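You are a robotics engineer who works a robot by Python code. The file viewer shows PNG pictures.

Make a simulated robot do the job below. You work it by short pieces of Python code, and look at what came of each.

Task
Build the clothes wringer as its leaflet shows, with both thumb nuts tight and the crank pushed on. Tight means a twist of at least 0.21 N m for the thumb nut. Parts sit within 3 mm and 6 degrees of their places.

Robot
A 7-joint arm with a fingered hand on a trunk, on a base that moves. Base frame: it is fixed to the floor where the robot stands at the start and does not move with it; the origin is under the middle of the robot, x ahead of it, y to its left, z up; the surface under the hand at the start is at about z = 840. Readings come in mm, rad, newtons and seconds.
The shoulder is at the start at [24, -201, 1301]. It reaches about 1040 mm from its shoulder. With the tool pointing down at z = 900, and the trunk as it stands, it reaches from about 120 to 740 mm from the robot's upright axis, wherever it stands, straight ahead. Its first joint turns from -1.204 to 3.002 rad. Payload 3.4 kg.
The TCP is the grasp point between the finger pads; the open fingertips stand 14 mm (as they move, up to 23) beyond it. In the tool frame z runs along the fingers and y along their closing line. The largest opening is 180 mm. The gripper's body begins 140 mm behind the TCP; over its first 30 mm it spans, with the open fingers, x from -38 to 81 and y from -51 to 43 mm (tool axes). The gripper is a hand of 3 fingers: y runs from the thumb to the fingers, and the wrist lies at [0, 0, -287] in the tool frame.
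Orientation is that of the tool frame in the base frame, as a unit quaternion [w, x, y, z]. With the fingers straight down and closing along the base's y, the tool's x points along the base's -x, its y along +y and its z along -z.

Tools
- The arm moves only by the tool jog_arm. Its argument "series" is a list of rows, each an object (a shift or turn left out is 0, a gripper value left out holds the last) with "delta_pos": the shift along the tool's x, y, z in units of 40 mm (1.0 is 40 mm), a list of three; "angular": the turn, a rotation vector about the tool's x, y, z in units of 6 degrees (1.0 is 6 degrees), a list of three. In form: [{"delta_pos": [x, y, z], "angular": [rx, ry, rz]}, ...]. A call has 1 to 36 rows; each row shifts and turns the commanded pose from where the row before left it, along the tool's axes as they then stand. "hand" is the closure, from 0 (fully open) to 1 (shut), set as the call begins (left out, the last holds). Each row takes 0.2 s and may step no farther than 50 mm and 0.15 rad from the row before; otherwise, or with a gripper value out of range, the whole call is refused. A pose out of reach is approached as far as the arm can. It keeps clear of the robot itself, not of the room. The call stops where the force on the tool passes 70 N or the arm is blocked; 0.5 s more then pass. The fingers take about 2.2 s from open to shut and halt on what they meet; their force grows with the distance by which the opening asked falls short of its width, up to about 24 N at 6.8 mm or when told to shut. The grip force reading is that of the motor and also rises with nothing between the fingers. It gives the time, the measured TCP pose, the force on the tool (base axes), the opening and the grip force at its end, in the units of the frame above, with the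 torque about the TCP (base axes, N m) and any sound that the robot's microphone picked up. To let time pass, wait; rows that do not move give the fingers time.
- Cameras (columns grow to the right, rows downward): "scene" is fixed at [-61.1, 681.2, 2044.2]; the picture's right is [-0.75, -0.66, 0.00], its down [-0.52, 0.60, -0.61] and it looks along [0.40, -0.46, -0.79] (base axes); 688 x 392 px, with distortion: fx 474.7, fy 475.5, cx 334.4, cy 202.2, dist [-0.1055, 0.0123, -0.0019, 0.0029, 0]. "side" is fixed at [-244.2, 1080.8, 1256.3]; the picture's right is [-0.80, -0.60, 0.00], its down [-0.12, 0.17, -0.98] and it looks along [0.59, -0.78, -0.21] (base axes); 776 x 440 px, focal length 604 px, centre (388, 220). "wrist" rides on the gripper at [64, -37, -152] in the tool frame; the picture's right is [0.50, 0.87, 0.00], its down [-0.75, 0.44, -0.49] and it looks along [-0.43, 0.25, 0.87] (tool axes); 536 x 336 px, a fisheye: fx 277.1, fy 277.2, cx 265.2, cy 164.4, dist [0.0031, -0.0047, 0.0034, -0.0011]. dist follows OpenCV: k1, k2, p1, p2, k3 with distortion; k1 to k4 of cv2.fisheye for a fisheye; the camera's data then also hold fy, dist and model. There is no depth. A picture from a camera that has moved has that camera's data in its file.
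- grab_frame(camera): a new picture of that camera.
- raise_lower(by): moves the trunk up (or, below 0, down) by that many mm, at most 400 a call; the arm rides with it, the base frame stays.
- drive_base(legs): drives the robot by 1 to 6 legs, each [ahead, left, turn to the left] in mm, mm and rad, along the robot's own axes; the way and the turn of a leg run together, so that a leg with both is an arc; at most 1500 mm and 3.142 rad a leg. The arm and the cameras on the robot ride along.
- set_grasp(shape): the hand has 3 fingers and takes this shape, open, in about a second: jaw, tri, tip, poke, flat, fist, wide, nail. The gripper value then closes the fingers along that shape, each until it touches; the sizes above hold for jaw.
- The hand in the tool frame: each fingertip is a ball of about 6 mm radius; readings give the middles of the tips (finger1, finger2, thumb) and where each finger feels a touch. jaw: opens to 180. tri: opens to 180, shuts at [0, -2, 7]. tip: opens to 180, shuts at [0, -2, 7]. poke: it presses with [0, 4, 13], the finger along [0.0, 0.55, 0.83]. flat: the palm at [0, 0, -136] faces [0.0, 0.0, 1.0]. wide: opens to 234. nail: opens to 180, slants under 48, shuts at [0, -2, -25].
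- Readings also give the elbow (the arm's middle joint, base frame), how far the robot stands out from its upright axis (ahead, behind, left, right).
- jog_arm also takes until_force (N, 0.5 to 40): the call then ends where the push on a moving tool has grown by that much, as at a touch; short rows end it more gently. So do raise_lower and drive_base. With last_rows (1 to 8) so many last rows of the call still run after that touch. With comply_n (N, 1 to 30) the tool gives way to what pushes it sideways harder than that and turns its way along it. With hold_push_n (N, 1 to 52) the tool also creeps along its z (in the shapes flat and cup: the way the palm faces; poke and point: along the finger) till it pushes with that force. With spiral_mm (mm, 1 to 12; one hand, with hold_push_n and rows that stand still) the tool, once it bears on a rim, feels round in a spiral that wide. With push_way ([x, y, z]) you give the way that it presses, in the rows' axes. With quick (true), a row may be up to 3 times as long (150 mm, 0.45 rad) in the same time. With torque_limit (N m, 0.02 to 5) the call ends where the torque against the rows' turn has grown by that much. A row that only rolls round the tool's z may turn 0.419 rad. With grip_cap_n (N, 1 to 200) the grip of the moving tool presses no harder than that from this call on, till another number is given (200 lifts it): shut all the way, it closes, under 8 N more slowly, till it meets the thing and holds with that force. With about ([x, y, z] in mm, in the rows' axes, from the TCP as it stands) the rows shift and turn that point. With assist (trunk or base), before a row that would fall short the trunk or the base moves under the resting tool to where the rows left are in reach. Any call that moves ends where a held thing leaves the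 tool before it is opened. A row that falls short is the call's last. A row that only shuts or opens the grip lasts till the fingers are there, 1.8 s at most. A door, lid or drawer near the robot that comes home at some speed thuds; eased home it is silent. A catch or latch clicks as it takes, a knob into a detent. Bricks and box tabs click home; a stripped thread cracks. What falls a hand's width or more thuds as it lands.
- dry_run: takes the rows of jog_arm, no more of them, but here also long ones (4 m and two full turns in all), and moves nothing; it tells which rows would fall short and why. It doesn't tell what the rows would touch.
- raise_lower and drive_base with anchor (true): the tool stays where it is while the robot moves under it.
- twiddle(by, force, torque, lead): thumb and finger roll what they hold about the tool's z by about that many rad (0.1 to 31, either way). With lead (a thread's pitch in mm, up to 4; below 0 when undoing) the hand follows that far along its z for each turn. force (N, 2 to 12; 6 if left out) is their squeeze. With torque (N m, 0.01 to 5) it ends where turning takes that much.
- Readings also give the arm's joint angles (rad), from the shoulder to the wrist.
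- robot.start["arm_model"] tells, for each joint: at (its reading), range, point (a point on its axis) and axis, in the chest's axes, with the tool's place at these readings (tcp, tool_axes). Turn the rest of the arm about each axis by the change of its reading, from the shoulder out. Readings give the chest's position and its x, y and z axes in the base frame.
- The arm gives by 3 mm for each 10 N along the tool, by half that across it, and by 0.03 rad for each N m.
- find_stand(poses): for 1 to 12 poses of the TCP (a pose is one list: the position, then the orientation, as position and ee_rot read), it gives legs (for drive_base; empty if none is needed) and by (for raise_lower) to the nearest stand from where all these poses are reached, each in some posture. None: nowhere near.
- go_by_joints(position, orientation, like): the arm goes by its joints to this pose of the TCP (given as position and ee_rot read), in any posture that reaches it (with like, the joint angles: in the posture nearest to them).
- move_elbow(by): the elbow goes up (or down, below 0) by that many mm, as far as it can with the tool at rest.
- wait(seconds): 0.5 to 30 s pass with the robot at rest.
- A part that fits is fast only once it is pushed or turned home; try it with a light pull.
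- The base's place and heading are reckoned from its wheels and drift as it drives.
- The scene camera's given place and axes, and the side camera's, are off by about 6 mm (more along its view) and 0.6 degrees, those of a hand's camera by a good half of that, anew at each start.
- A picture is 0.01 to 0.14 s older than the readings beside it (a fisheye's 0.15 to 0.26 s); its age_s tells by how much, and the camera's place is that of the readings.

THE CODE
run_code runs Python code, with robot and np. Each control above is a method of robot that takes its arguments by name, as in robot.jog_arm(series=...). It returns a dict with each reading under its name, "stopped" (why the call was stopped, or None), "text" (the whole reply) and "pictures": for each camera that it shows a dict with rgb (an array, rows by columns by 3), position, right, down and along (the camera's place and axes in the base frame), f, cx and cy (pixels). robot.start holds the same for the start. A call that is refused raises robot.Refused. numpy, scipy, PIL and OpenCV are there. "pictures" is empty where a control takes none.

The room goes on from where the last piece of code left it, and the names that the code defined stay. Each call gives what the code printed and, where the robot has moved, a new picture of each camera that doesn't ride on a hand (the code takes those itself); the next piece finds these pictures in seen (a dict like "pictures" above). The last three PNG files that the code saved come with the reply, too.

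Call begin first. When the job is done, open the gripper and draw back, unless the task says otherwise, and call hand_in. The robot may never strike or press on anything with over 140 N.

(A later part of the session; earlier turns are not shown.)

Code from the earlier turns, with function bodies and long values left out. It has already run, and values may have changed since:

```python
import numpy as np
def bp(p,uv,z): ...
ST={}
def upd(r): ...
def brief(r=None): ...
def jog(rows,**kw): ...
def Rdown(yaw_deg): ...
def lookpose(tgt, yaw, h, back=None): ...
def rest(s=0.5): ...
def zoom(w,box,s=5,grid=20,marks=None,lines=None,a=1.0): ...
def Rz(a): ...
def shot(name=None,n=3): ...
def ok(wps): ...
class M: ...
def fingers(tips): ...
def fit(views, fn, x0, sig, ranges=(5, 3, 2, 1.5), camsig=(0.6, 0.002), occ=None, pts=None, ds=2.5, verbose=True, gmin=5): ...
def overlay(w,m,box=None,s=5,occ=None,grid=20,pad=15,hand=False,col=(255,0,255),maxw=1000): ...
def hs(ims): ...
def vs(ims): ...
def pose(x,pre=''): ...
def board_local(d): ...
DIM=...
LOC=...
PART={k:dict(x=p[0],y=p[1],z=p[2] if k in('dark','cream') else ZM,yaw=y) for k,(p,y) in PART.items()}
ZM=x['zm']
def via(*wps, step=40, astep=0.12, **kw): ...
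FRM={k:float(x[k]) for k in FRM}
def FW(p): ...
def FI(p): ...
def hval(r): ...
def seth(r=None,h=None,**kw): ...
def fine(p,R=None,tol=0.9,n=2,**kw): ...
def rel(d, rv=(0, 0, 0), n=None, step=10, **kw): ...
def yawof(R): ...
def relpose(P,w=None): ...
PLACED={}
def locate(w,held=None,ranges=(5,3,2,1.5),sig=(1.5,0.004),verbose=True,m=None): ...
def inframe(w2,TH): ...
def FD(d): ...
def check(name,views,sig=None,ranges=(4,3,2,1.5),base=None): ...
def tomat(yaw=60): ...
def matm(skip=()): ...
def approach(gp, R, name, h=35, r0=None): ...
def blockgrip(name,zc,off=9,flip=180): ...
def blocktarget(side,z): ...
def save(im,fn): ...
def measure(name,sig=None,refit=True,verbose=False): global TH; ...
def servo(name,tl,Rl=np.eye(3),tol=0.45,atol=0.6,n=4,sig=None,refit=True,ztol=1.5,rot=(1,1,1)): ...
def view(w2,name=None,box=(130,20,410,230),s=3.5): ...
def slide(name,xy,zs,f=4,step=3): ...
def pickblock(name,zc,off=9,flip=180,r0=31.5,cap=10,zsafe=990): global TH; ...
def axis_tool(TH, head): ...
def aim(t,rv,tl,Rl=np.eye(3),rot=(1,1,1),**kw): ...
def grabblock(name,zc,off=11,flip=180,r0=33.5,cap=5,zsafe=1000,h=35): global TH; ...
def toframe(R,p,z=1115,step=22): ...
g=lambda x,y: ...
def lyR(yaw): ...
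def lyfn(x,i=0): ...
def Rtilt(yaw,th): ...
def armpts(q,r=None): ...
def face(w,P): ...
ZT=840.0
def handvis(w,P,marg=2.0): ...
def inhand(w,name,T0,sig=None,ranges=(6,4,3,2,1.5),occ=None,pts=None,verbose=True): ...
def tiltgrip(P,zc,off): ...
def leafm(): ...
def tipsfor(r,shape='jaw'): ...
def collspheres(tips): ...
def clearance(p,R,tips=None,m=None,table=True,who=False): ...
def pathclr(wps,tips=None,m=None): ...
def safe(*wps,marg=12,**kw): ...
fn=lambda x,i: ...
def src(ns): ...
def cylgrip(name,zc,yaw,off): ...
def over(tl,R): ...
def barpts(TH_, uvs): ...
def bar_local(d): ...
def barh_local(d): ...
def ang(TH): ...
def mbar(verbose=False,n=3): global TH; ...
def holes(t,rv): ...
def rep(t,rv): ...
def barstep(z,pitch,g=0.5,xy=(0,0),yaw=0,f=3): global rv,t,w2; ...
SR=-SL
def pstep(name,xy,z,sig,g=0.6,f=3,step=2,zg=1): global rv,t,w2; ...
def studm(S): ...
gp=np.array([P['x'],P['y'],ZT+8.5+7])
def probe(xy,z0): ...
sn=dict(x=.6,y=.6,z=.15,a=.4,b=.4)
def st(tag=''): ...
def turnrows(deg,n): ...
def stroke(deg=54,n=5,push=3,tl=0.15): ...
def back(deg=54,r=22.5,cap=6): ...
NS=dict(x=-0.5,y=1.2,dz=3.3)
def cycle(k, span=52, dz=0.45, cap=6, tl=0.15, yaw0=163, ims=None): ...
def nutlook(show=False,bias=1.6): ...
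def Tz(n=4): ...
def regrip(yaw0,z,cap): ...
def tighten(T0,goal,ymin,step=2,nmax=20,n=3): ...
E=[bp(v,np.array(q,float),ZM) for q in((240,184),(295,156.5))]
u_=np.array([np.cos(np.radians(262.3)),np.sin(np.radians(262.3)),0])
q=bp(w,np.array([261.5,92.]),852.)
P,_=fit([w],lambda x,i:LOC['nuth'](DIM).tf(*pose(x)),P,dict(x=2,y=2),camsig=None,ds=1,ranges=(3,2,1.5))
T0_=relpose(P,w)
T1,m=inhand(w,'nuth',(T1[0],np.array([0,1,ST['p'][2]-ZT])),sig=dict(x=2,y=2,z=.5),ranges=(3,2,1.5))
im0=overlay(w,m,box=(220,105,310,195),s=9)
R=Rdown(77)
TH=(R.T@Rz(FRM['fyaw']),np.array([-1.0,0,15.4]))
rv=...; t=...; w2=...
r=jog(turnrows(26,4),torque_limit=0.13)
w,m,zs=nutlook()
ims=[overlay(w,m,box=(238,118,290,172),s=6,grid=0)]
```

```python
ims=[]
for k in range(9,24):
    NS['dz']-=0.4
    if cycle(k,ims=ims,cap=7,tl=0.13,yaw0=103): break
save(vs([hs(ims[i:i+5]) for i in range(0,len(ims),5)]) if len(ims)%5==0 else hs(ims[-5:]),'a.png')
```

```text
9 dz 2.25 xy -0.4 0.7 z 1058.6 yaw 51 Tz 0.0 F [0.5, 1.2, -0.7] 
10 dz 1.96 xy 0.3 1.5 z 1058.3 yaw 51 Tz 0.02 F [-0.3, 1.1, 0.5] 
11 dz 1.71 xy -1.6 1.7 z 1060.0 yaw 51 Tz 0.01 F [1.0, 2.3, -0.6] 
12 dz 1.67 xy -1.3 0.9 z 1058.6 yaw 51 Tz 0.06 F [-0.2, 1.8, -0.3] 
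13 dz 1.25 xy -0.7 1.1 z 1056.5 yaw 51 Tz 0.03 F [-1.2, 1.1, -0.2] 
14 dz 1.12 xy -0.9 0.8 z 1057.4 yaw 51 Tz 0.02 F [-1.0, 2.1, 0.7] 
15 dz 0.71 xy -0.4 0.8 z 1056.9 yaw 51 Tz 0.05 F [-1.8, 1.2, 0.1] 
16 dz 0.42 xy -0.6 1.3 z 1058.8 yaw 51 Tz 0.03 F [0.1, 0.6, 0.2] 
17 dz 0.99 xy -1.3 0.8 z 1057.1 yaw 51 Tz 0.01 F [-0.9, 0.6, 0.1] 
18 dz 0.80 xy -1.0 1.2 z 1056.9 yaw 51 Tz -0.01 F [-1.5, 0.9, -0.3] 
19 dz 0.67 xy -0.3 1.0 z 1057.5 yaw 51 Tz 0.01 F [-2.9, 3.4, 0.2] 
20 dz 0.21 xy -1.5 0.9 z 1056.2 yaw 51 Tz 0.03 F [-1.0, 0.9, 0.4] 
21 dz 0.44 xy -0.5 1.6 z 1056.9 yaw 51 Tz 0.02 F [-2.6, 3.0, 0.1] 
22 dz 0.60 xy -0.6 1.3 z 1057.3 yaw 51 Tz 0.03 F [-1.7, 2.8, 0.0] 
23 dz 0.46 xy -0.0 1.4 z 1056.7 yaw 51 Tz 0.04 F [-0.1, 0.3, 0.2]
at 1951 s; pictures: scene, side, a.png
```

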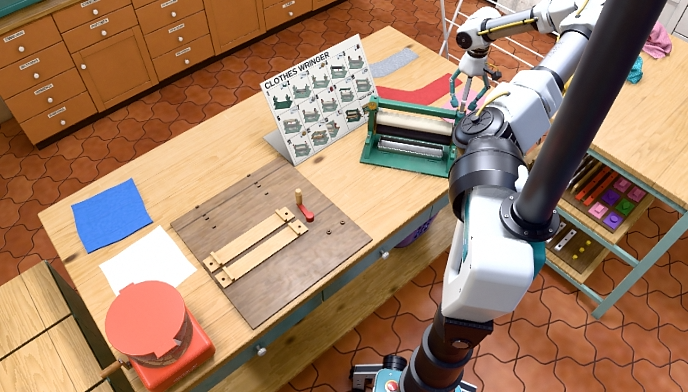

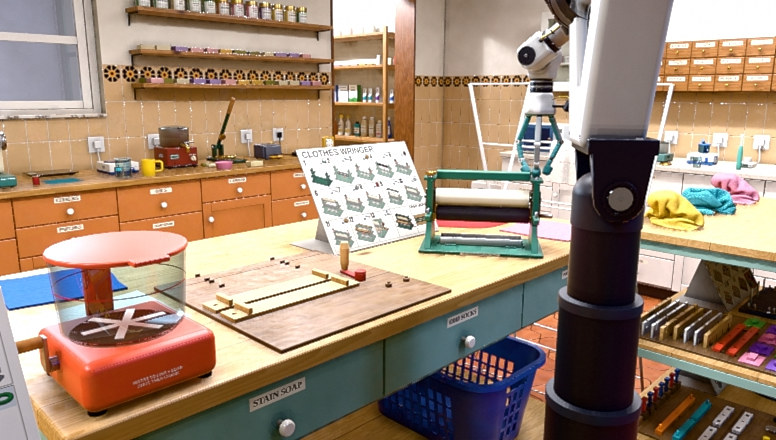

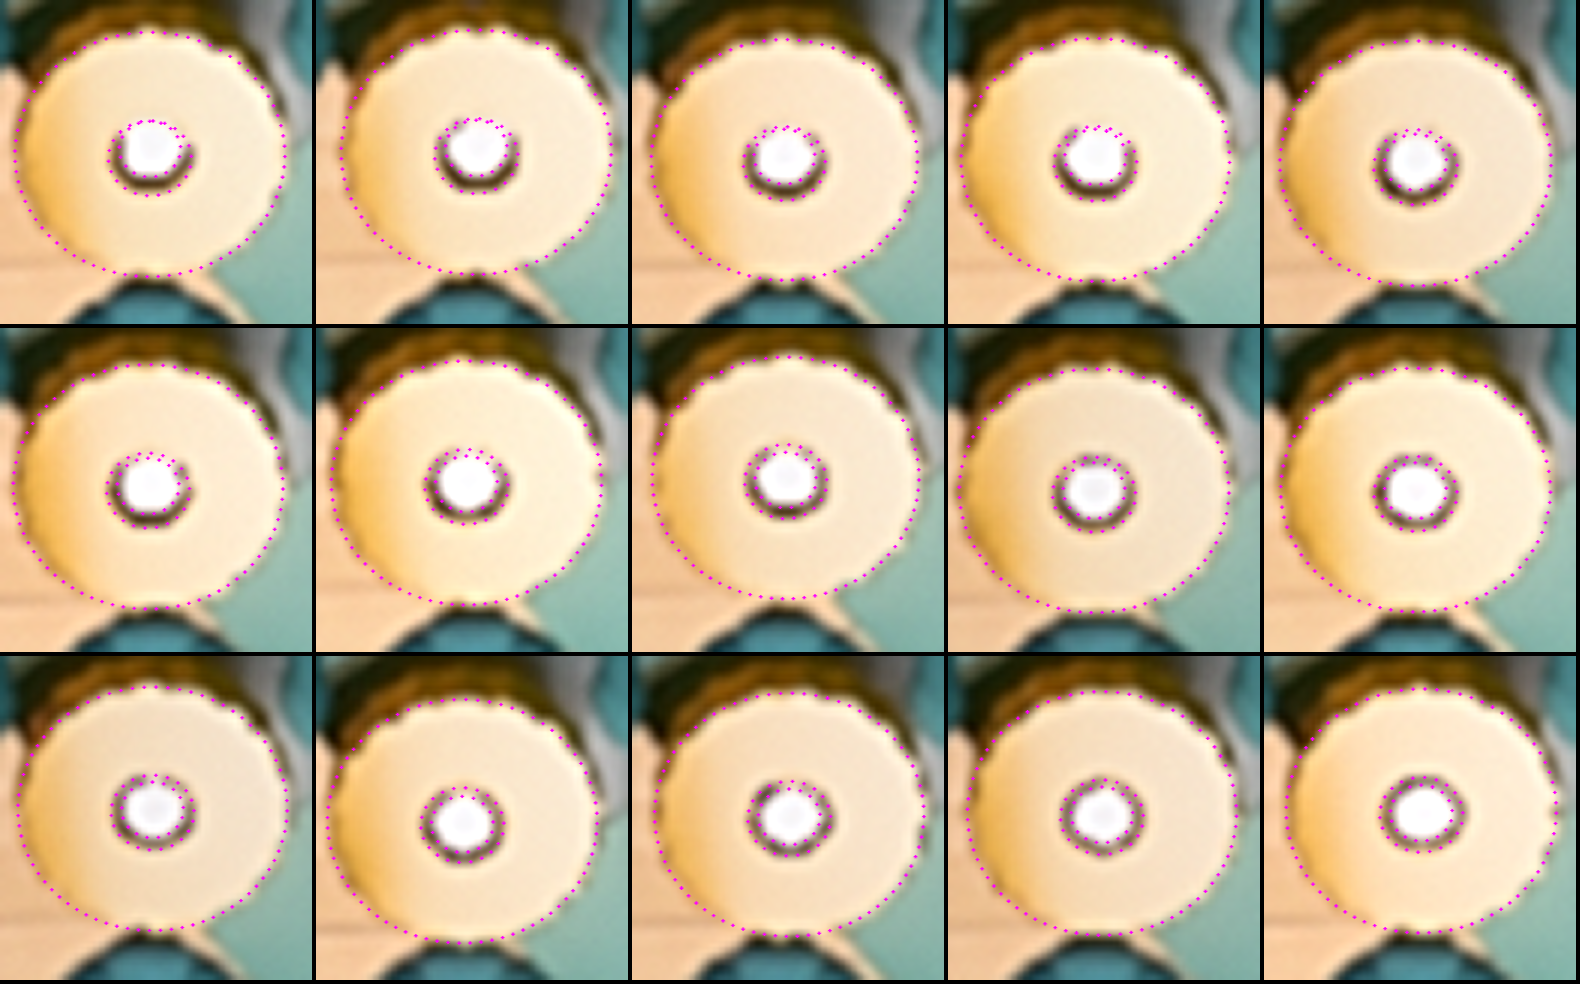

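```python
ims=[]
for k in range(24,38):
    NS['dz']=max(-0.9-0.17*(k-24),-1.9)
    if cycle(k,ims=ims,cap=8,tl=0.12,yaw0=103): break
w=shot();ims.append(zoom(w,(238,118,290,172),6,grid=0));save(hs(ims[-6:]),'a.png')
```

```text
24 dz 0.03 xy -0.8 1.6 z 1056.8 yaw 51 Tz 0.02 F [-1.1, 1.4, 0.4] 
25 dz -0.52 xy -1.0 1.1 z 1054.4 yaw 51 Tz 0.04 F [-1.1, 2.7, 0.7] 
26 dz -0.61 xy -0.5 1.0 z 1054.2 yaw 51 Tz 0.06 F [-0.7, 1.8, -0.3] 
27 dz -0.62 xy -1.2 1.4 z 1057.2 yaw 51 Tz 0.03 F [-1.9, 1.6, 0.1] 
28 dz -1.30 xy -0.9 1.3 z 1054.4 yaw 51 Tz 0.1 F [-2.1, 2.7, 0.5] 
stop z 1055.1 xy [139.8  25.4] yaw 51.9 F [-0.8, 2.0, 0.1] None T [0.01, 0.02, 0.11] w 22.9 ff 8.0 stopped in row 5: the torque grew by the amount asked; the commanded pose is now the measured one
at 1997 s; pictures: scene, side, a.png
```

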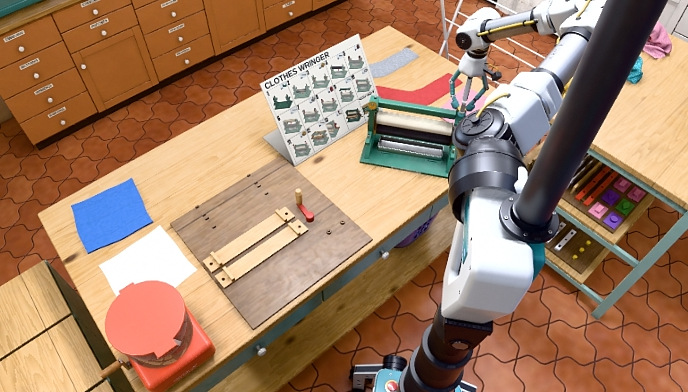

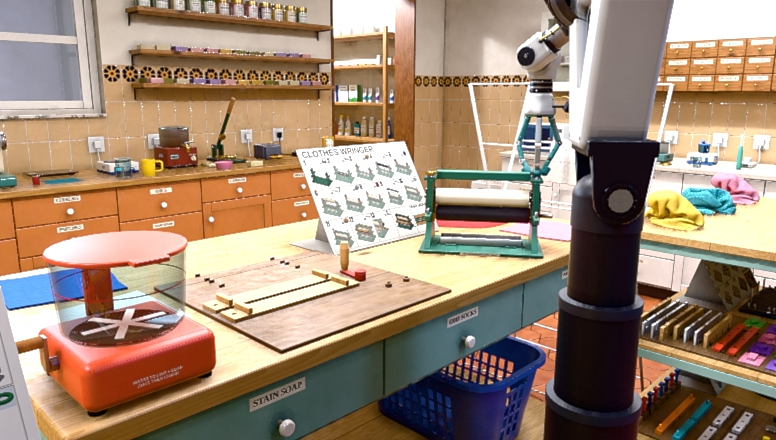

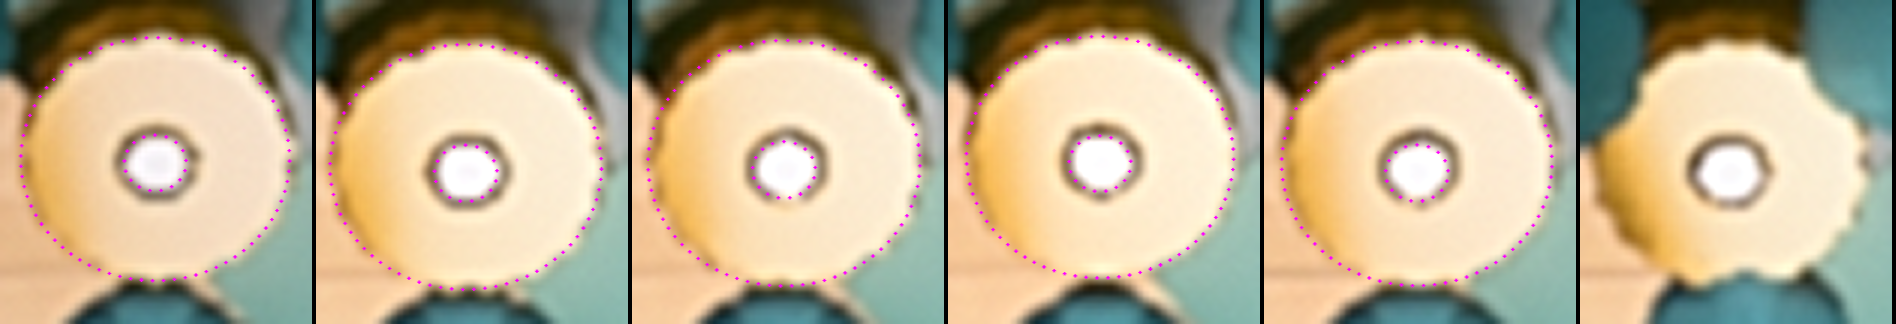

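```python
for bout in range(4):
    T0=regrip(92,1054.3,24);rest(1)
    res=tighten(T0,0.285,73,step=2.5);print(res,Tz(5)-T0)
    jog([{}]*3,hand=hval(24));rest();st('open')
    if res in('goal','side'): break
w=shot();save(zoom(w,(225,105,305,185),9),'a.png')
```

```text
grip z 1052.9 xy [138.8  25.2] yaw 91.8 F [0.1, -0.2, -0.2] [0.36, 0.02, 0.12] T [0.04, -0.03, -0.05] w 24.0 ff 24.0  
zero -0.012 [[11.2, 6.8, 6.4], [-11.8, 7.5, 6.7], [-0.8, -11.9, 5.5]] [[13.1, 9.0, 6.9], [-15.5, 8.5, 6.8], [-0.1, -15.2, 5.6]]
yaw 89.5 T 0.005 F [-0.7, 2.8, -0.2] ff 23.3 [[13.8, 7.5, 5.7], [-14.1, 9.0, 6.8], [0.1, -16.3, 5.7]] 
yaw 87.3 T 0.095 F [0.4, 2.2, 0.0] ff 24.1 [[14.0, 7.0, 6.0], [-14.1, 9.0, 6.8], [0.1, -16.3, 5.7]] 
yaw 84.8 T 0.162 F [-0.3, 3.1, 0.4] ff 24.1 [[14.0, 6.6, 6.8], [-14.1, 9.0, 6.8], [0.1, -16.3, 5.7]] 
yaw 82.4 T 0.165 F [1.5, 3.6, 0.3] ff 24.4 [[13.9, 7.1, 6.1], [-14.9, 8.5, 6.5], [0.1, -16.3, 5.7]] 
yaw 79.9 T 0.172 F [0.0, 3.4, -0.5] ff 24.3 [[13.9, 7.1, 6.1], [-14.9, 8.5, 6.5], [0.1, -16.3, 5.7]] 
yaw 77.4 T 0.212 F [0.8, 4.7, 0.3] ff 23.7 [[14.0, 7.4, 6.0], [-14.9, 8.5, 6.5], [0.1, -16.3, 5.7]] 
yaw 74.8 T 0.199 F [1.0, 3.8, 0.4] ff 23.9 [[14.0, 7.8, 5.4], [-14.9, 8.5, 6.5], [0.1, -16.3, 5.7]] 
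end 0.196
open z 1052.3 xy [138.6  24.5] yaw 75.1 F [0.3, -0.6, 0.8] [-0.04, 0.4, -0.38] T [0.0, -0.02, 0.03] w 37.1 ff 0.1  
grip z 1055.4 xy [141.1  25.4] yaw 91.8 F [-1.4, -1.7, 0.1] [-1.33, -0.59, -0.01] T [0.04, 0.0, -0.01] w 23.7 ff 24.1  
zero 0.008 [[11.5, 6.4, 6.8], [-13.0, 7.8, 6.9], [-1.3, -11.3, 4.6]] [[13.0, 7.2, 7.0], [-15.7, 8.7, 7.0], [-0.3, -14.3, 4.7]]
yaw 89.4 T 0.079 F [-1.3, -2.2, -0.5] ff 24.3 [[12.7, 7.1, 6.5], [-14.1, 9.8, 7.0], [0.2, -14.2, 5.1]] 
yaw 87.0 T 0.159 F [-2.6, -1.1, -0.7] ff 24.0 [[14.4, 6.5, 7.0], [-14.1, 9.8, 7.0], [0.3, -14.0, 6.3]] 
yaw 84.8 T 0.175 F [-3.3, 0.1, -0.5] ff 24.3 [[12.9, 8.0, 6.4], [-14.1, 10.0, 6.3], [0.3, -14.2, 5.7]] 
yaw 82.1 T 0.212 F [-3.0, -0.9, -0.4] ff 24.4 [[12.9, 8.0, 6.4], [-15.6, 9.9, 7.1], [0.3, -14.2, 5.7]] 
yaw 79.9 T 0.225 F [-3.1, -0.3, 0.5] ff 24.6 [[12.9, 8.0, 6.4], [-16.8, 9.1, 6.5], [0.3, -14.2, 5.7]] 
yaw 77.1 T 0.225 F [-3.4, -0.5, -0.7] ff 24.1 [[12.9, 8.0, 6.4], [-15.8, 9.7, 7.2], [0.3, -14.2, 5.7]] 
yaw 74.8 T 0.242 F [-3.2, -1.1, 0.4] ff 23.5 [[12.9, 8.0, 6.4], [-15.8, 9.7, 7.2], [-0.1, -14.7, 5.8]] 
end 0.20400000000000001
open z 1056.2 xy [139.6  25.3] yaw 74.5 F [-0.4, -0.9, 0.2] [-0.08, 0.15, 0.16] T [-0.01, -0.01, -0.02] w 35.6 ff 0.1  
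grip z 1054.4 xy [137.6  27. ] yaw 91.9 F [1.2, -2.7, -0.9] [1.02, -1.45, 0.03] T [-0.03, -0.01, 0.07] w 24.1 ff 23.9  
zero -0.009999999999999998 [[12.0, 6.9, 6.9], [-11.2, 6.5, 6.6], [0.7, -11.6, 6.0]] [[15.0, 9.3, 7.2], [-14.4, 8.2, 6.1], [-0.1, -14.3, 6.3]]
yaw 89.8 T 0.083 F [2.0, -2.6, 0.2] ff 23.9 [[16.2, 7.6, 6.5], [-13.3, 8.2, 5.8], [-0.1, -14.3, 6.3]] 
yaw 87.7 T 0.157 F [1.6, -3.0, 0.0] ff 23.8 [[15.3, 7.9, 7.8], [-13.3, 8.2, 5.8], [0.1, -14.9, 7.6]] 
yaw 84.6 T 0.120 F [-2.0, -0.2, 0.5] ff 24.0 [[12.8, 7.8, 6.2], [-15.8, 9.3, 6.5], [0.7, -15.0, 7.4]] 
yaw 82.3 T 0.180 F [-2.3, -1.9, -0.8] ff 24.3 [[12.8, 7.8, 6.2], [-15.8, 9.3, 6.5], [-0.1, -15.0, 5.6]] 
yaw 80.0 T 0.203 F [-2.8, -0.6, 0.1] ff 23.7 [[12.8, 7.8, 6.2], [-15.8, 9.3, 6.5], [-0.6, -15.5, 7.3]] 
yaw 77.4 T 0.257 F [-3.4, -0.1, -0.4] ff 24.2 [[12.8, 7.8, 6.2], [-15.8, 9.3, 6.5], [-0.6, -15.5, 7.3]] 
yaw 75.1 T 0.287 F [-3.7, 0.4, -0.9] ff 24.6 [[12.8, 7.8, 6.2], [-15.8, 9.3, 6.5], [-0.6, -15.5, 7.3]] 
goal 0.266
open z 1054.7 xy [140.7  24.5] yaw 75.4 F [-0.9, 0.4, -0.6] [0.02, 0.04, -0.1] T [0.0, 0.01, -0.02] w 37.0 ff 0.0
at 2079 s; pictures: scene, side, a.png
```

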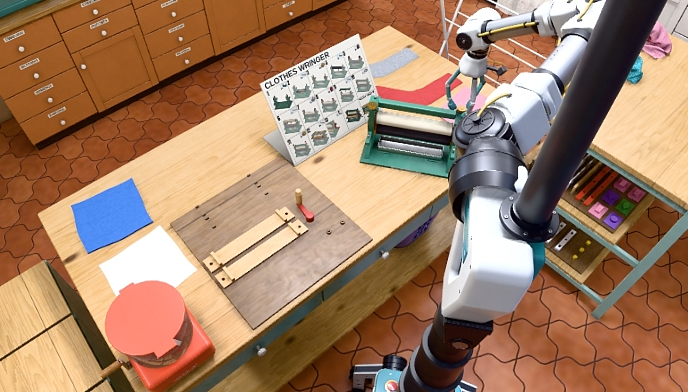

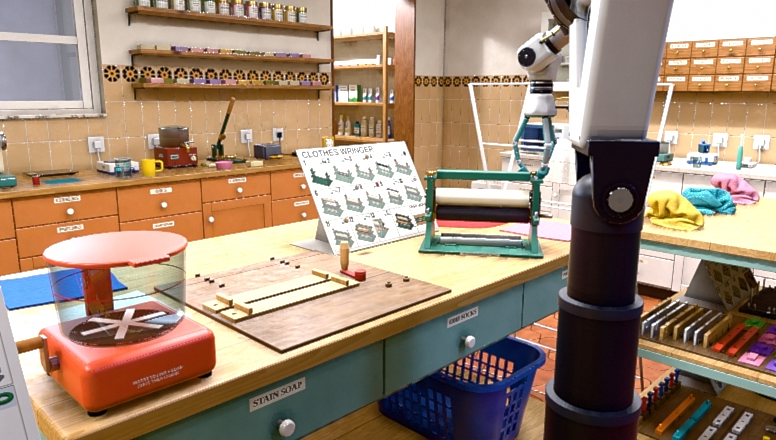

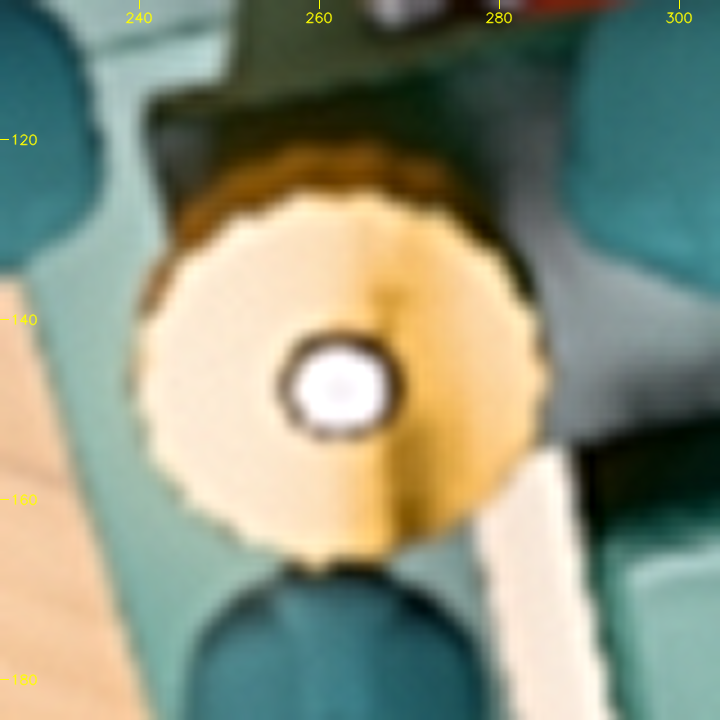

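```python
T0=regrip(90,1054.5,24);rest(1)
res=tighten(T0,0.295,70,step=2.0,n=4);print(res,Tz(8)-T0)
jog([{}]*3,hand=hval(24));rest();st('open')
rel([0,0,45],step=8,until_force=5);seth(50)
PLACED['nut2']=(np.eye(3),np.array([*SR,1038.4]))
V=[]
for tgt,yaw,hh in(([138,15,1035],100,1105),([138,15,1035],-30,1105),([138,15,1035],160,1105)):
    p,R=lookpose(FW(tgt),yaw,hh);safe((p,R),marg=8);rest();V.append(shot())
x,ws,m,o=check('nut2',V,sig=dict(x=1,y=1,z=3,a=2,b=2))
save(hs([overlay(v,m+o,box=(205,90,325,210),s=5.2) for v in ws]),'a.png')
```

```text
grip z 1053.1 xy [136.6  26.4] yaw 89.1 F [2.7, -1.0, -1.4] [0.92, -0.75, 0.02] T [0.04, 0.02, 0.02] w 23.2 ff 24.2  
zero 0.006 [[12.6, 6.8, 7.4], [-10.5, 6.9, 6.4], [1.0, -12.0, 6.3]] [[15.5, 9.3, 7.3], [-13.1, 7.6, 7.0], [0.6, -15.5, 5.7]]
yaw 87.0 T 0.007 F [3.2, -2.3, 0.3] ff 23.8 [[15.8, 9.8, 6.8], [-11.6, 7.5, 5.6], [0.6, -15.5, 5.7]] 
yaw 85.4 T 0.097 F [2.4, -2.3, -0.3] ff 24.1 [[16.2, 9.3, 6.5], [-13.4, 7.7, 5.9], [-0.3, -16.4, 5.3]] 
yaw 83.3 T 0.186 F [1.4, -2.0, 0.6] ff 24.7 [[15.5, 9.4, 7.6], [-12.0, 8.6, 6.5], [-0.3, -16.4, 5.3]] 
yaw 81.6 T 0.244 F [1.9, -1.8, 0.7] ff 24.0 [[15.4, 8.1, 6.3], [-13.0, 8.3, 5.6], [-0.3, -16.4, 5.3]] 
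yaw 79.6 T 0.284 F [1.7, -2.7, -0.2] ff 23.4 [[15.4, 8.1, 6.3], [-12.3, 7.7, 5.8], [-0.3, -16.4, 5.3]] 
yaw 77.6 T 0.306 F [1.4, -2.5, -0.3] ff 23.7 [[15.2, 9.1, 6.7], [-13.6, 7.7, 5.7], [-0.3, -16.4, 5.3]] 
goal 0.27525
open z 1053.8 xy [137.2  26.6] yaw 78.1 F [0.6, 0.4, 0.1] [0.4, -0.21, -0.24] T [-0.04, 0.0, 0.0] w 36.5 ff 0.1  
fit x=138.24(0.17) y=24.44(0.18) z=1038.60(0.16) a=-0.89(0.88) b=-1.21(0.84) | n=317 med=0.31
at 2138 s; pictures: scene, side, a.png
```

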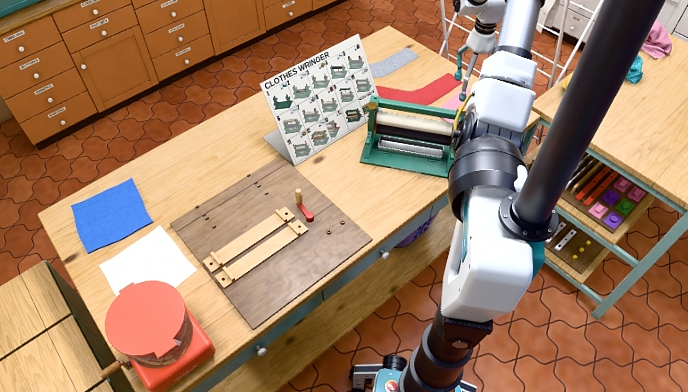

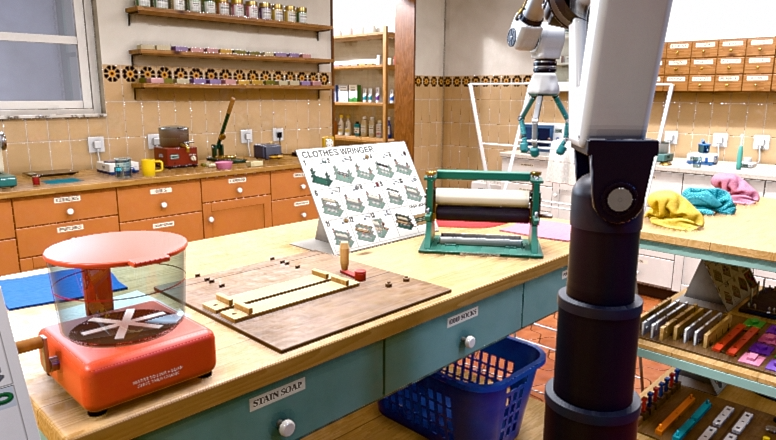

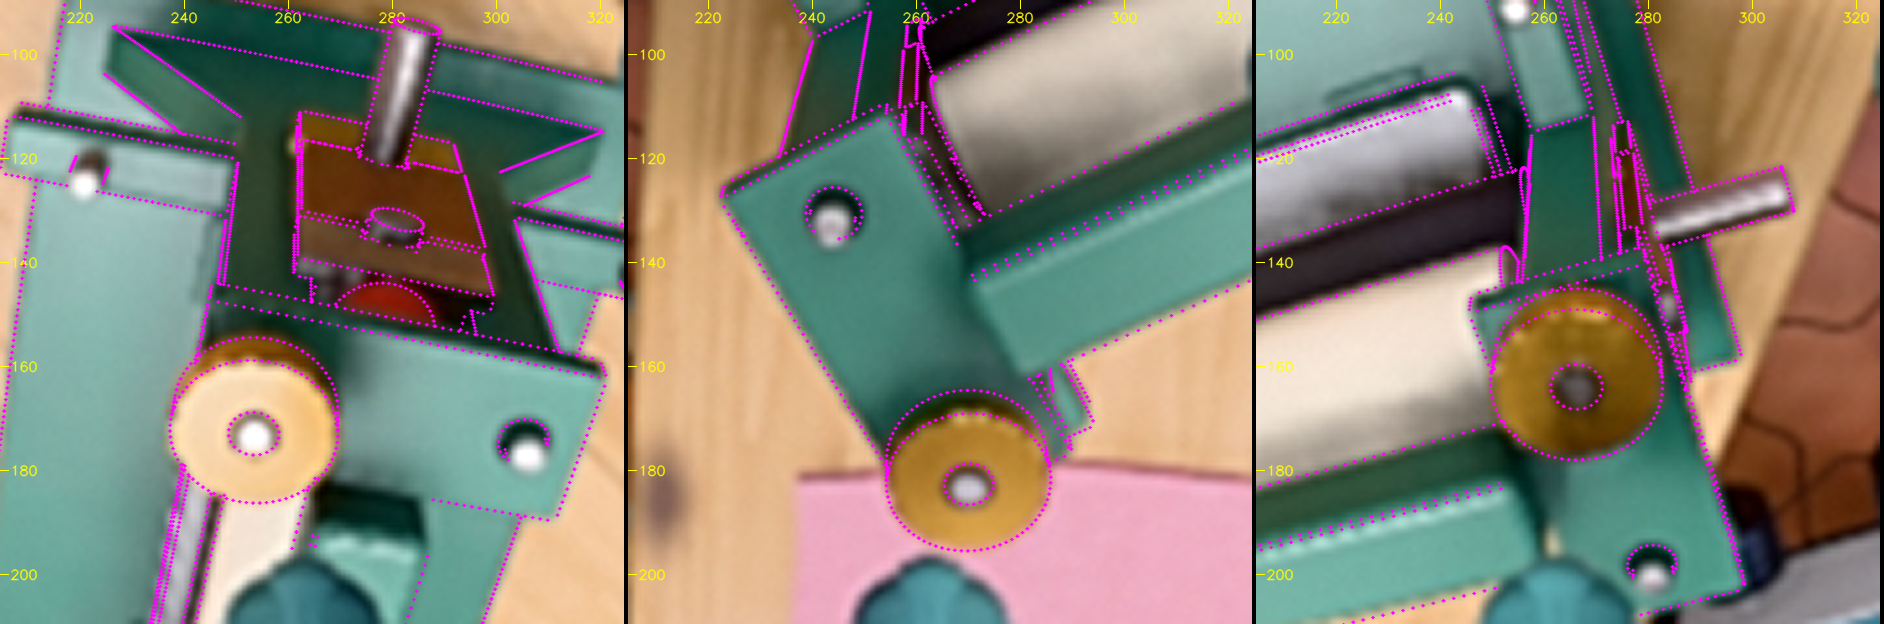

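```python
PLACED['nut2']=(np.eye(3),np.array([*SR,1038.5]))
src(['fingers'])
for name,tips,off in(('r40',tipsfor(40),10),('slid',np.array([[22,17,7],[-22,17,7],[0,-42,7.]]),12.5),('open46',tipsfor(46),10)):
    R=Rdown(117);p=FW([0,66-off,943+6+7]);print(name,'fingers in',clearance(p,R,tips,who=True))
    for b,k,d,t_ in fingers(tips)[:1]: print(b,k,d,t_)
    for dz in(10,20):
        print('   up',dz,clearance(p+[0,0,dz],R,tips,who=True))
    R=Rdown(-63);p=FW([0,66+off,943+6+7]);print(name,'thumb in',clearance(p,R,tips,who=True))
```

```text
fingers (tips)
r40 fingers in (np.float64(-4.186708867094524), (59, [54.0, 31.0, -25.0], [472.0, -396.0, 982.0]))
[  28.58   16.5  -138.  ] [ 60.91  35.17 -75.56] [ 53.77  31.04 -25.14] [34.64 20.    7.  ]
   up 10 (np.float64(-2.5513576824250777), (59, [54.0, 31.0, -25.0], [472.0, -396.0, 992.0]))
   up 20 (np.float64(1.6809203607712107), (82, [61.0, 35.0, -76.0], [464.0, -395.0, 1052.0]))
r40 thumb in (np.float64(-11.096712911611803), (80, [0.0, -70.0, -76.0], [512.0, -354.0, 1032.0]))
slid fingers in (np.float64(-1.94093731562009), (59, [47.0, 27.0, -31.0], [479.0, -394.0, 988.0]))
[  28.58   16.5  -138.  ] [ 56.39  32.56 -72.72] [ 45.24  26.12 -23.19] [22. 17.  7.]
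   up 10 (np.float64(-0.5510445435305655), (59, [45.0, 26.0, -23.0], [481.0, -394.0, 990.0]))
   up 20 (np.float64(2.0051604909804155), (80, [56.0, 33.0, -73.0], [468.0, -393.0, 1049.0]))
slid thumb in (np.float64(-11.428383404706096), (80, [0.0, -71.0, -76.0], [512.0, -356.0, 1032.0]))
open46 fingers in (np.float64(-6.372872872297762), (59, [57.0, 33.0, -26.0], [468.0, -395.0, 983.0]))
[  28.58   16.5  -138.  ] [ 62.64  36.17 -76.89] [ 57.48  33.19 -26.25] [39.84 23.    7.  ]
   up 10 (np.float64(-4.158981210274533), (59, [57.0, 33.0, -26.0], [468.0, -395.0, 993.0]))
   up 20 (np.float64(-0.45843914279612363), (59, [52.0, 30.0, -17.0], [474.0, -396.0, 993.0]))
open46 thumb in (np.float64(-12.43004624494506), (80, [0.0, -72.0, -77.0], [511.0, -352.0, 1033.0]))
at 2138 s; pictures: none, as the robot has not moved
```

```python
via((ST['p']+[0,0,15],None),([560,-200,1120],Rdown(130)),([640,120,1050],Rdown(160)))
upd(robot.set_grasp(shape='jaw'));seth(45.3)
P=PART['board2'];R=Rdown(P['yaw']-90);gp=np.array([P['x'],P['y'],ZM+6.9+7])+R[:,1]*10
safe((gp+[0,0,60],R));print(ST['r']['elbow'],ST['r']['fingertips'])
d,e,w2=approach(gp,R,'board2',h=22);print(PART['board2'],PART['board1'])
x,_=fit([w2],lambda x,i:board_local(dict(DIM,**x)).tf(*pose(PART['board2']))+board_local(dict(DIM,**x)).tf(*pose(PART['board1'])),{k:DIM[k] for k in('bhr','bb','bt')},dict(bhr=.5,bb=.5,bt=.5),camsig=None,ds=1.5,ranges=(2,1.5))
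save(overlay(w2,matm(),box=(60,0,480,310),s=3.6,maxw=1700),'a.png')
```

```text
DRY: would fall short: row 3, 4, 5, 6, 7, 8, 9 (row 3: joint 5, 7 at its end (1 is at the shoulder); short by 76.0 mm and 0.14 rad; another posture of the arm reaches the last pose; with assist the robot looks for a place from which the rows are in reach)
Traceback (most recent call last):
  File "code167", line 1, in <module>
    via((ST['p']+[0,0,15],None),([560,-200,1120],Rdown(130)),([640,120,1050],Rdown(160)))
    ~~~^^^^^^^^^^^^^^^^^^^^^^^^^^^^^^^^^^^^^^^^^^^^^^^^^^^^^^^^^^^^^^^^^^^^^^^^^^^^^^^^^^
  File "code33", line 5, in via
    if not ok(list(wps)): raise Exception('unreachable')
                          ^^^^^^^^^^^^^^^^^^^^^^^^^^^^^^
Exception: unreachable
at 2138 s; pictures: scene, side
```

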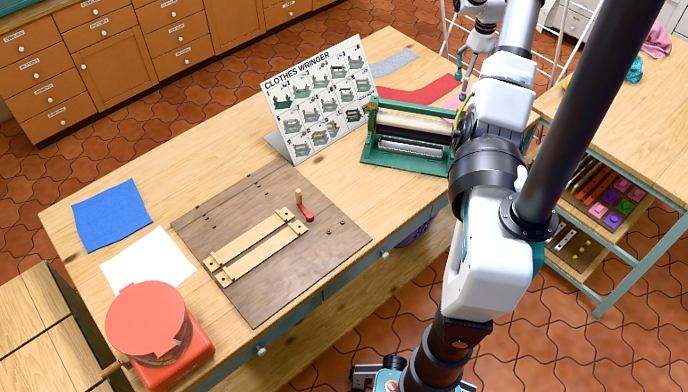

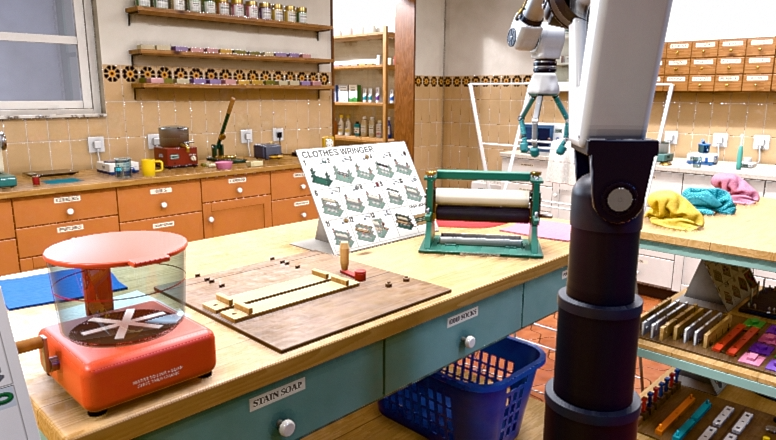

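```python
print(ST['r']['joint angles'],ST['r']['elbow'],ST['p'],yawof(ST['R']))
print([j['range'] for j in robot.start['arm_model']['joints']] if 'joints' in robot.start['arm_model'] else robot.start['arm_model'])
up=ST['p']+[0,0,10]
for y1,y2 in((100,100),(60,60),(20,20)):
    print(y1,ok([(up,Rdown(y1)),([560,-200,1115],Rdown(y2)),([640,120,1050],Rdown(160))]))
```

```text
[0.195, 2.32, -1.477, 1.663, 2.733, -0.703, 2.826] [251.1, -247.3, 1648.0] [ 409.  -476.2 1108.4] 160.2088259454867
{'at': [1.34408, 1.54601, -0.9732, 2.32338, 1.81235, -1.83731, -0.76411], 'range': [[-1.15192, 2.96706], [-0.40143, 2.56563], [-2.56563, 2.56563], [0.03491, 2.51327], [-2.86234, 2.86234], [-2.00713, 2.00713], [-3.00197, 3.00197]], 'point': [[18.1, -118.5, 1.3], [18.1, -193.4, 1.7], [20.9, -308.8, 1.7], [57.2, -577.3, 13.5], [153.6, -520.7, 51.6], [361.8, -397.6, 117.0], [362.6, -398.2, 62.0]], 'axis': [[-0.0001, -1.0, 0.0058], [-0.2234, -0.0057, -0.9747], [0.0241, -0.9997, 0.0003], [-0.3636, -0.0085, 0.9315], [0.6633, 0.6998, 0.2653], [0.7221, -0.6915, 0.0187], [0.0149, -0.0115, -0.9998]], 'slides': [False, False, False, False, False, False, False], 'tcp': [366.1, -400.9, -170.2], 'tool_axes': [[-0.9999, -0.0004, -0.0149], [-0.0002, 0.9999, -0.0115], [0.0149, -0.0115, -0.9998]]}
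DRY: would fall short: row 2, 3, 4, 5, 6, 7, 8, 9, 10, 11, 12 (row 2: joint 5, 7 at its end (1 is at the shoulder); short by 2.0 mm and 0.244 rad; another posture of the arm reaches the last pose; with assist the robot looks for a place from which the rows are in reach)
100 False
DRY: would fall short: row 2, 3, 4, 5, 6, 7, 8, 9, 10, 11, 12, 13, 14, 15, 16 (row 2: joint 5, 7 at its end (1 is at the shoulder); short by 2.0 mm and 0.297 rad; another posture of the arm reaches the last pose; with assist the robot looks for a place from which the rows are in reach)
60 False
DRY: would fall short: row 2, 3, 4, 5, 6, 7, 8, 9, 10, 11, 12, 13, 14, 15, 16, 17, 18, 19, 20, 21, 22 (row 2: joint 5, 7 at its end (1 is at the shoulder); short by 1.0 mm and 0.262 rad; another posture of the arm reaches the last pose; with assist the robot looks for a place from which the rows are in reach)
20 False
at 2138 s; pictures: scene, side
```

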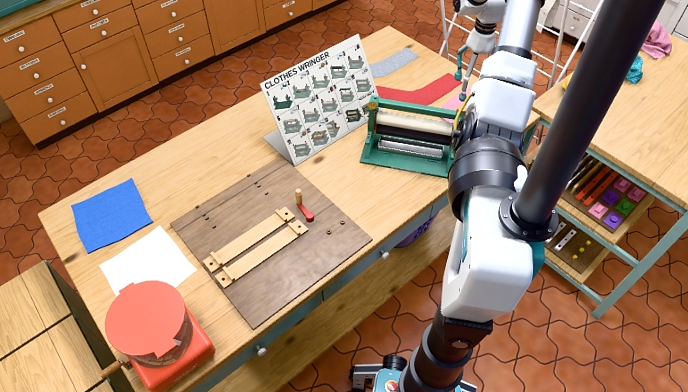

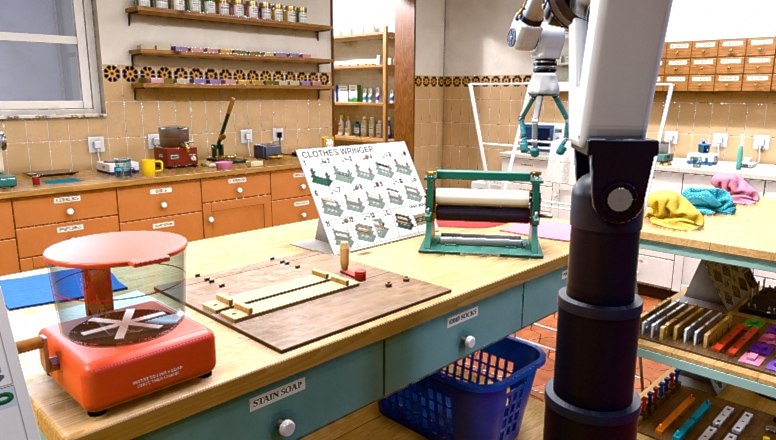

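```python
up=ST['p']+[0,0,10]
safe((up,Rdown(250)),([450,-400,1120],Rdown(340)),marg=10);print(ST['r']['joint angles'],ST['r']['elbow'])
safe(([560,-200,1120],Rdown(70)),([640,120,1050],Rdown(160)),marg=10);print(ST['r']['joint angles'],ST['r']['elbow'])
upd(robot.set_grasp(shape='jaw'));seth(45.3)
P=PART['board2'];R=Rdown(P['yaw']-90);gp=np.array([P['x'],P['y'],ZM+6.9+7])+R[:,1]*10
safe((gp+[0,0,60],R));print(ST['r']['elbow'],ST['r']['fingertips'])
d,e,w2=approach(gp,R,'board2',h=22);print(PART['board2'],PART['board1'])
x,_=fit([w2],lambda x,i:board_local(dict(DIM,**x)).tf(*pose(PART['board2']))+board_local(dict(DIM,**x)).tf(*pose(PART['board1'])),{k:DIM[k] for k in('bhr','bb','bt')},dict(bhr=.5,bb=.5,bt=.5),camsig=None,ds=1.5,ranges=(2,1.5))
save(overlay(w2,matm(),box=(60,0,480,310),s=3.6,maxw=1700),'a.png')
```

```text
[0.792, 2.342, -1.421, 1.939, 1.943, -1.0, 0.41] [135.6, -307.0, 1592.0]
[0.901, 1.155, -0.956, 1.995, 1.328, -1.663, -1.524] [439.3, -183.3, 1319.1]
[463.0, -53.4, 1235.5] [[38.9, 23.1, 6.5], [-39.6, 23.1, 6.7], [0.1, -45.8, 6.7]]
fit  | n=708 med=0.18
fit x=655.21(0.04) y=262.35(0.15) yaw=262.18(0.03) | n=453 med=0.18
way [  0.1    1.09 -21.96] turn [ 0.08 -0.07 -0.  ]
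{'x': np.float64(655.2145622674221), 'y': np.float64(262.34613139135007), 'z': 849.7743620388777, 'yaw': np.float64(262.18302202092684)} {'x': 590.0573810430077, 'y': 271.0674100211195, 'z': 849.7743620388777, 'yaw': 262.2235466527701}
fit bhr=4.55(0.12) bb=24.91(0.03) bt=8.36(0.08) | n=945 med=0.13
at 2159 s; pictures: scene, side, a.png
```

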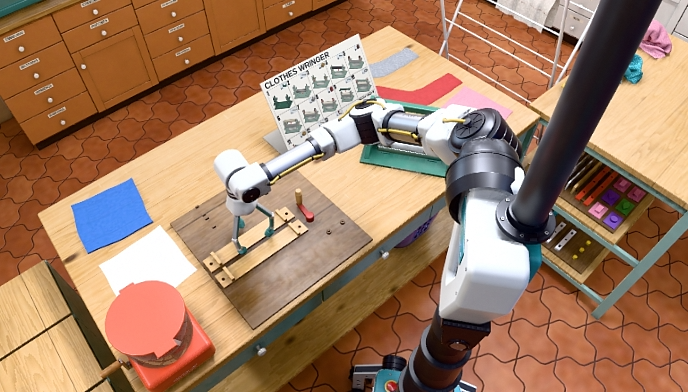

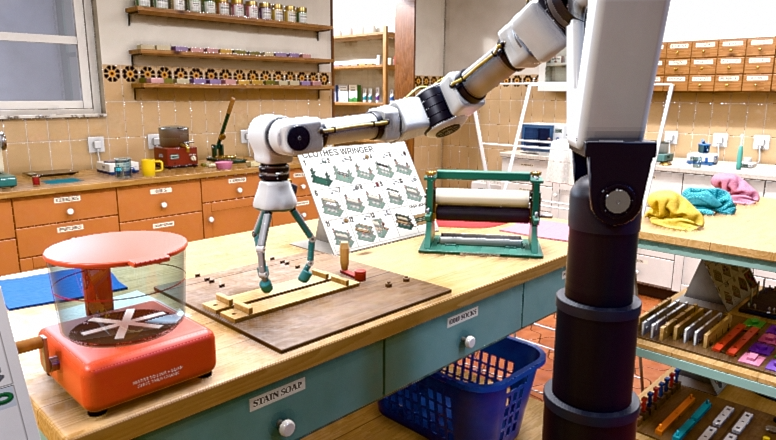

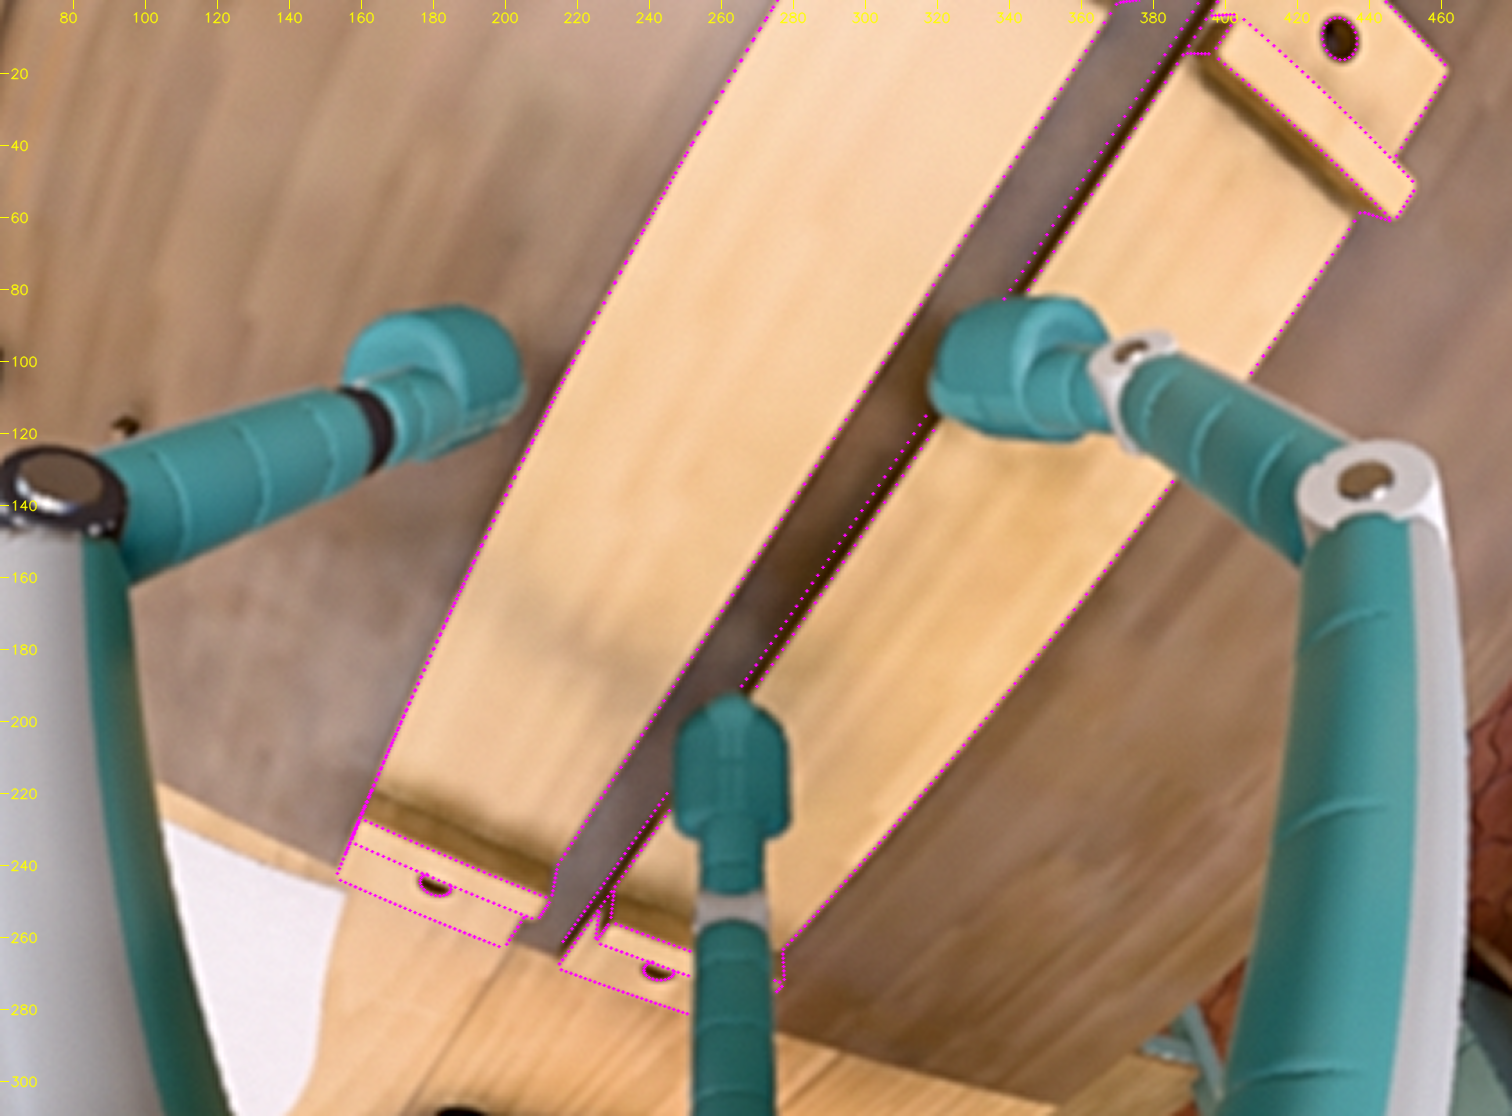

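```python
DIM['bhr']=4.55
r=upd(robot.move_elbow(by=170));print(r['elbow'])
d,e,w2=approach(gp,R,'board2',h=14)
r=rel(d+[0,0,3],e,step=3,until_force=3);brief()
r=jog([{}]*12,hold_push_n=4);brief();print(r['fingertips'],r.get('touch'))
w=shot('g0');_,(w2,)=fit([w],lambda x,i:matm(),{},{},camsig=(1.5,0.003),ds=2);T0=relpose(PART['board2'],w2);print(T0[1],ang(T0))
save(overlay(w2,matm(),box=(100,40,400,290),s=4,maxw=1700),'a.png')
```

```text
[516.7, -3.0, 1394.8]
fit  | n=687 med=0.15
fit x=655.26(0.04) y=262.46(0.15) yaw=262.22(0.03) | n=435 med=0.16
way [ -0.18   1.71 -15.11] turn [-0.25  0.21 -0.05]
t=2165.7 p=[644.0, 263.4, 866.7] z=[ 0.   -0.01 -1.  ] y=[-0.99  0.14 -0.  ] F=[-0.1, -0.6, -0.1] T=[0.01, -0.04, 0.03] w=79.2 ff=0.0 {"joints allow a turn about the tool's z of": [4.538, -1.396]}
t=2168.6 p=[644.9, 264.2, 862.9] z=[-0.   -0.01 -1.  ] y=[-0.99  0.14 -0.  ] F=[0.3, -0.5, 2.9] T=[0.19, 0.06, 0.03] w=79.1 ff=0.1 {'mean force': [0.18, -0.51, 3.12], 'touch': [None, [-40.4, 23.7, 13.7], None], "joints allow a turn about the tool's z of": [4.538, -1.396]}
[[39.6, 23.1, 6.4], [-39.6, 23.1, 6.7], [0.1, -45.8, 6.7]] [None, [-40.4, 23.7, 13.7], None]
fit  | n=662 med=0.30
[ -0.37 -10.16  13.47] [-0.31 -0.06 -0.01]
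at 2169 s; pictures: scene, side, a.png
```

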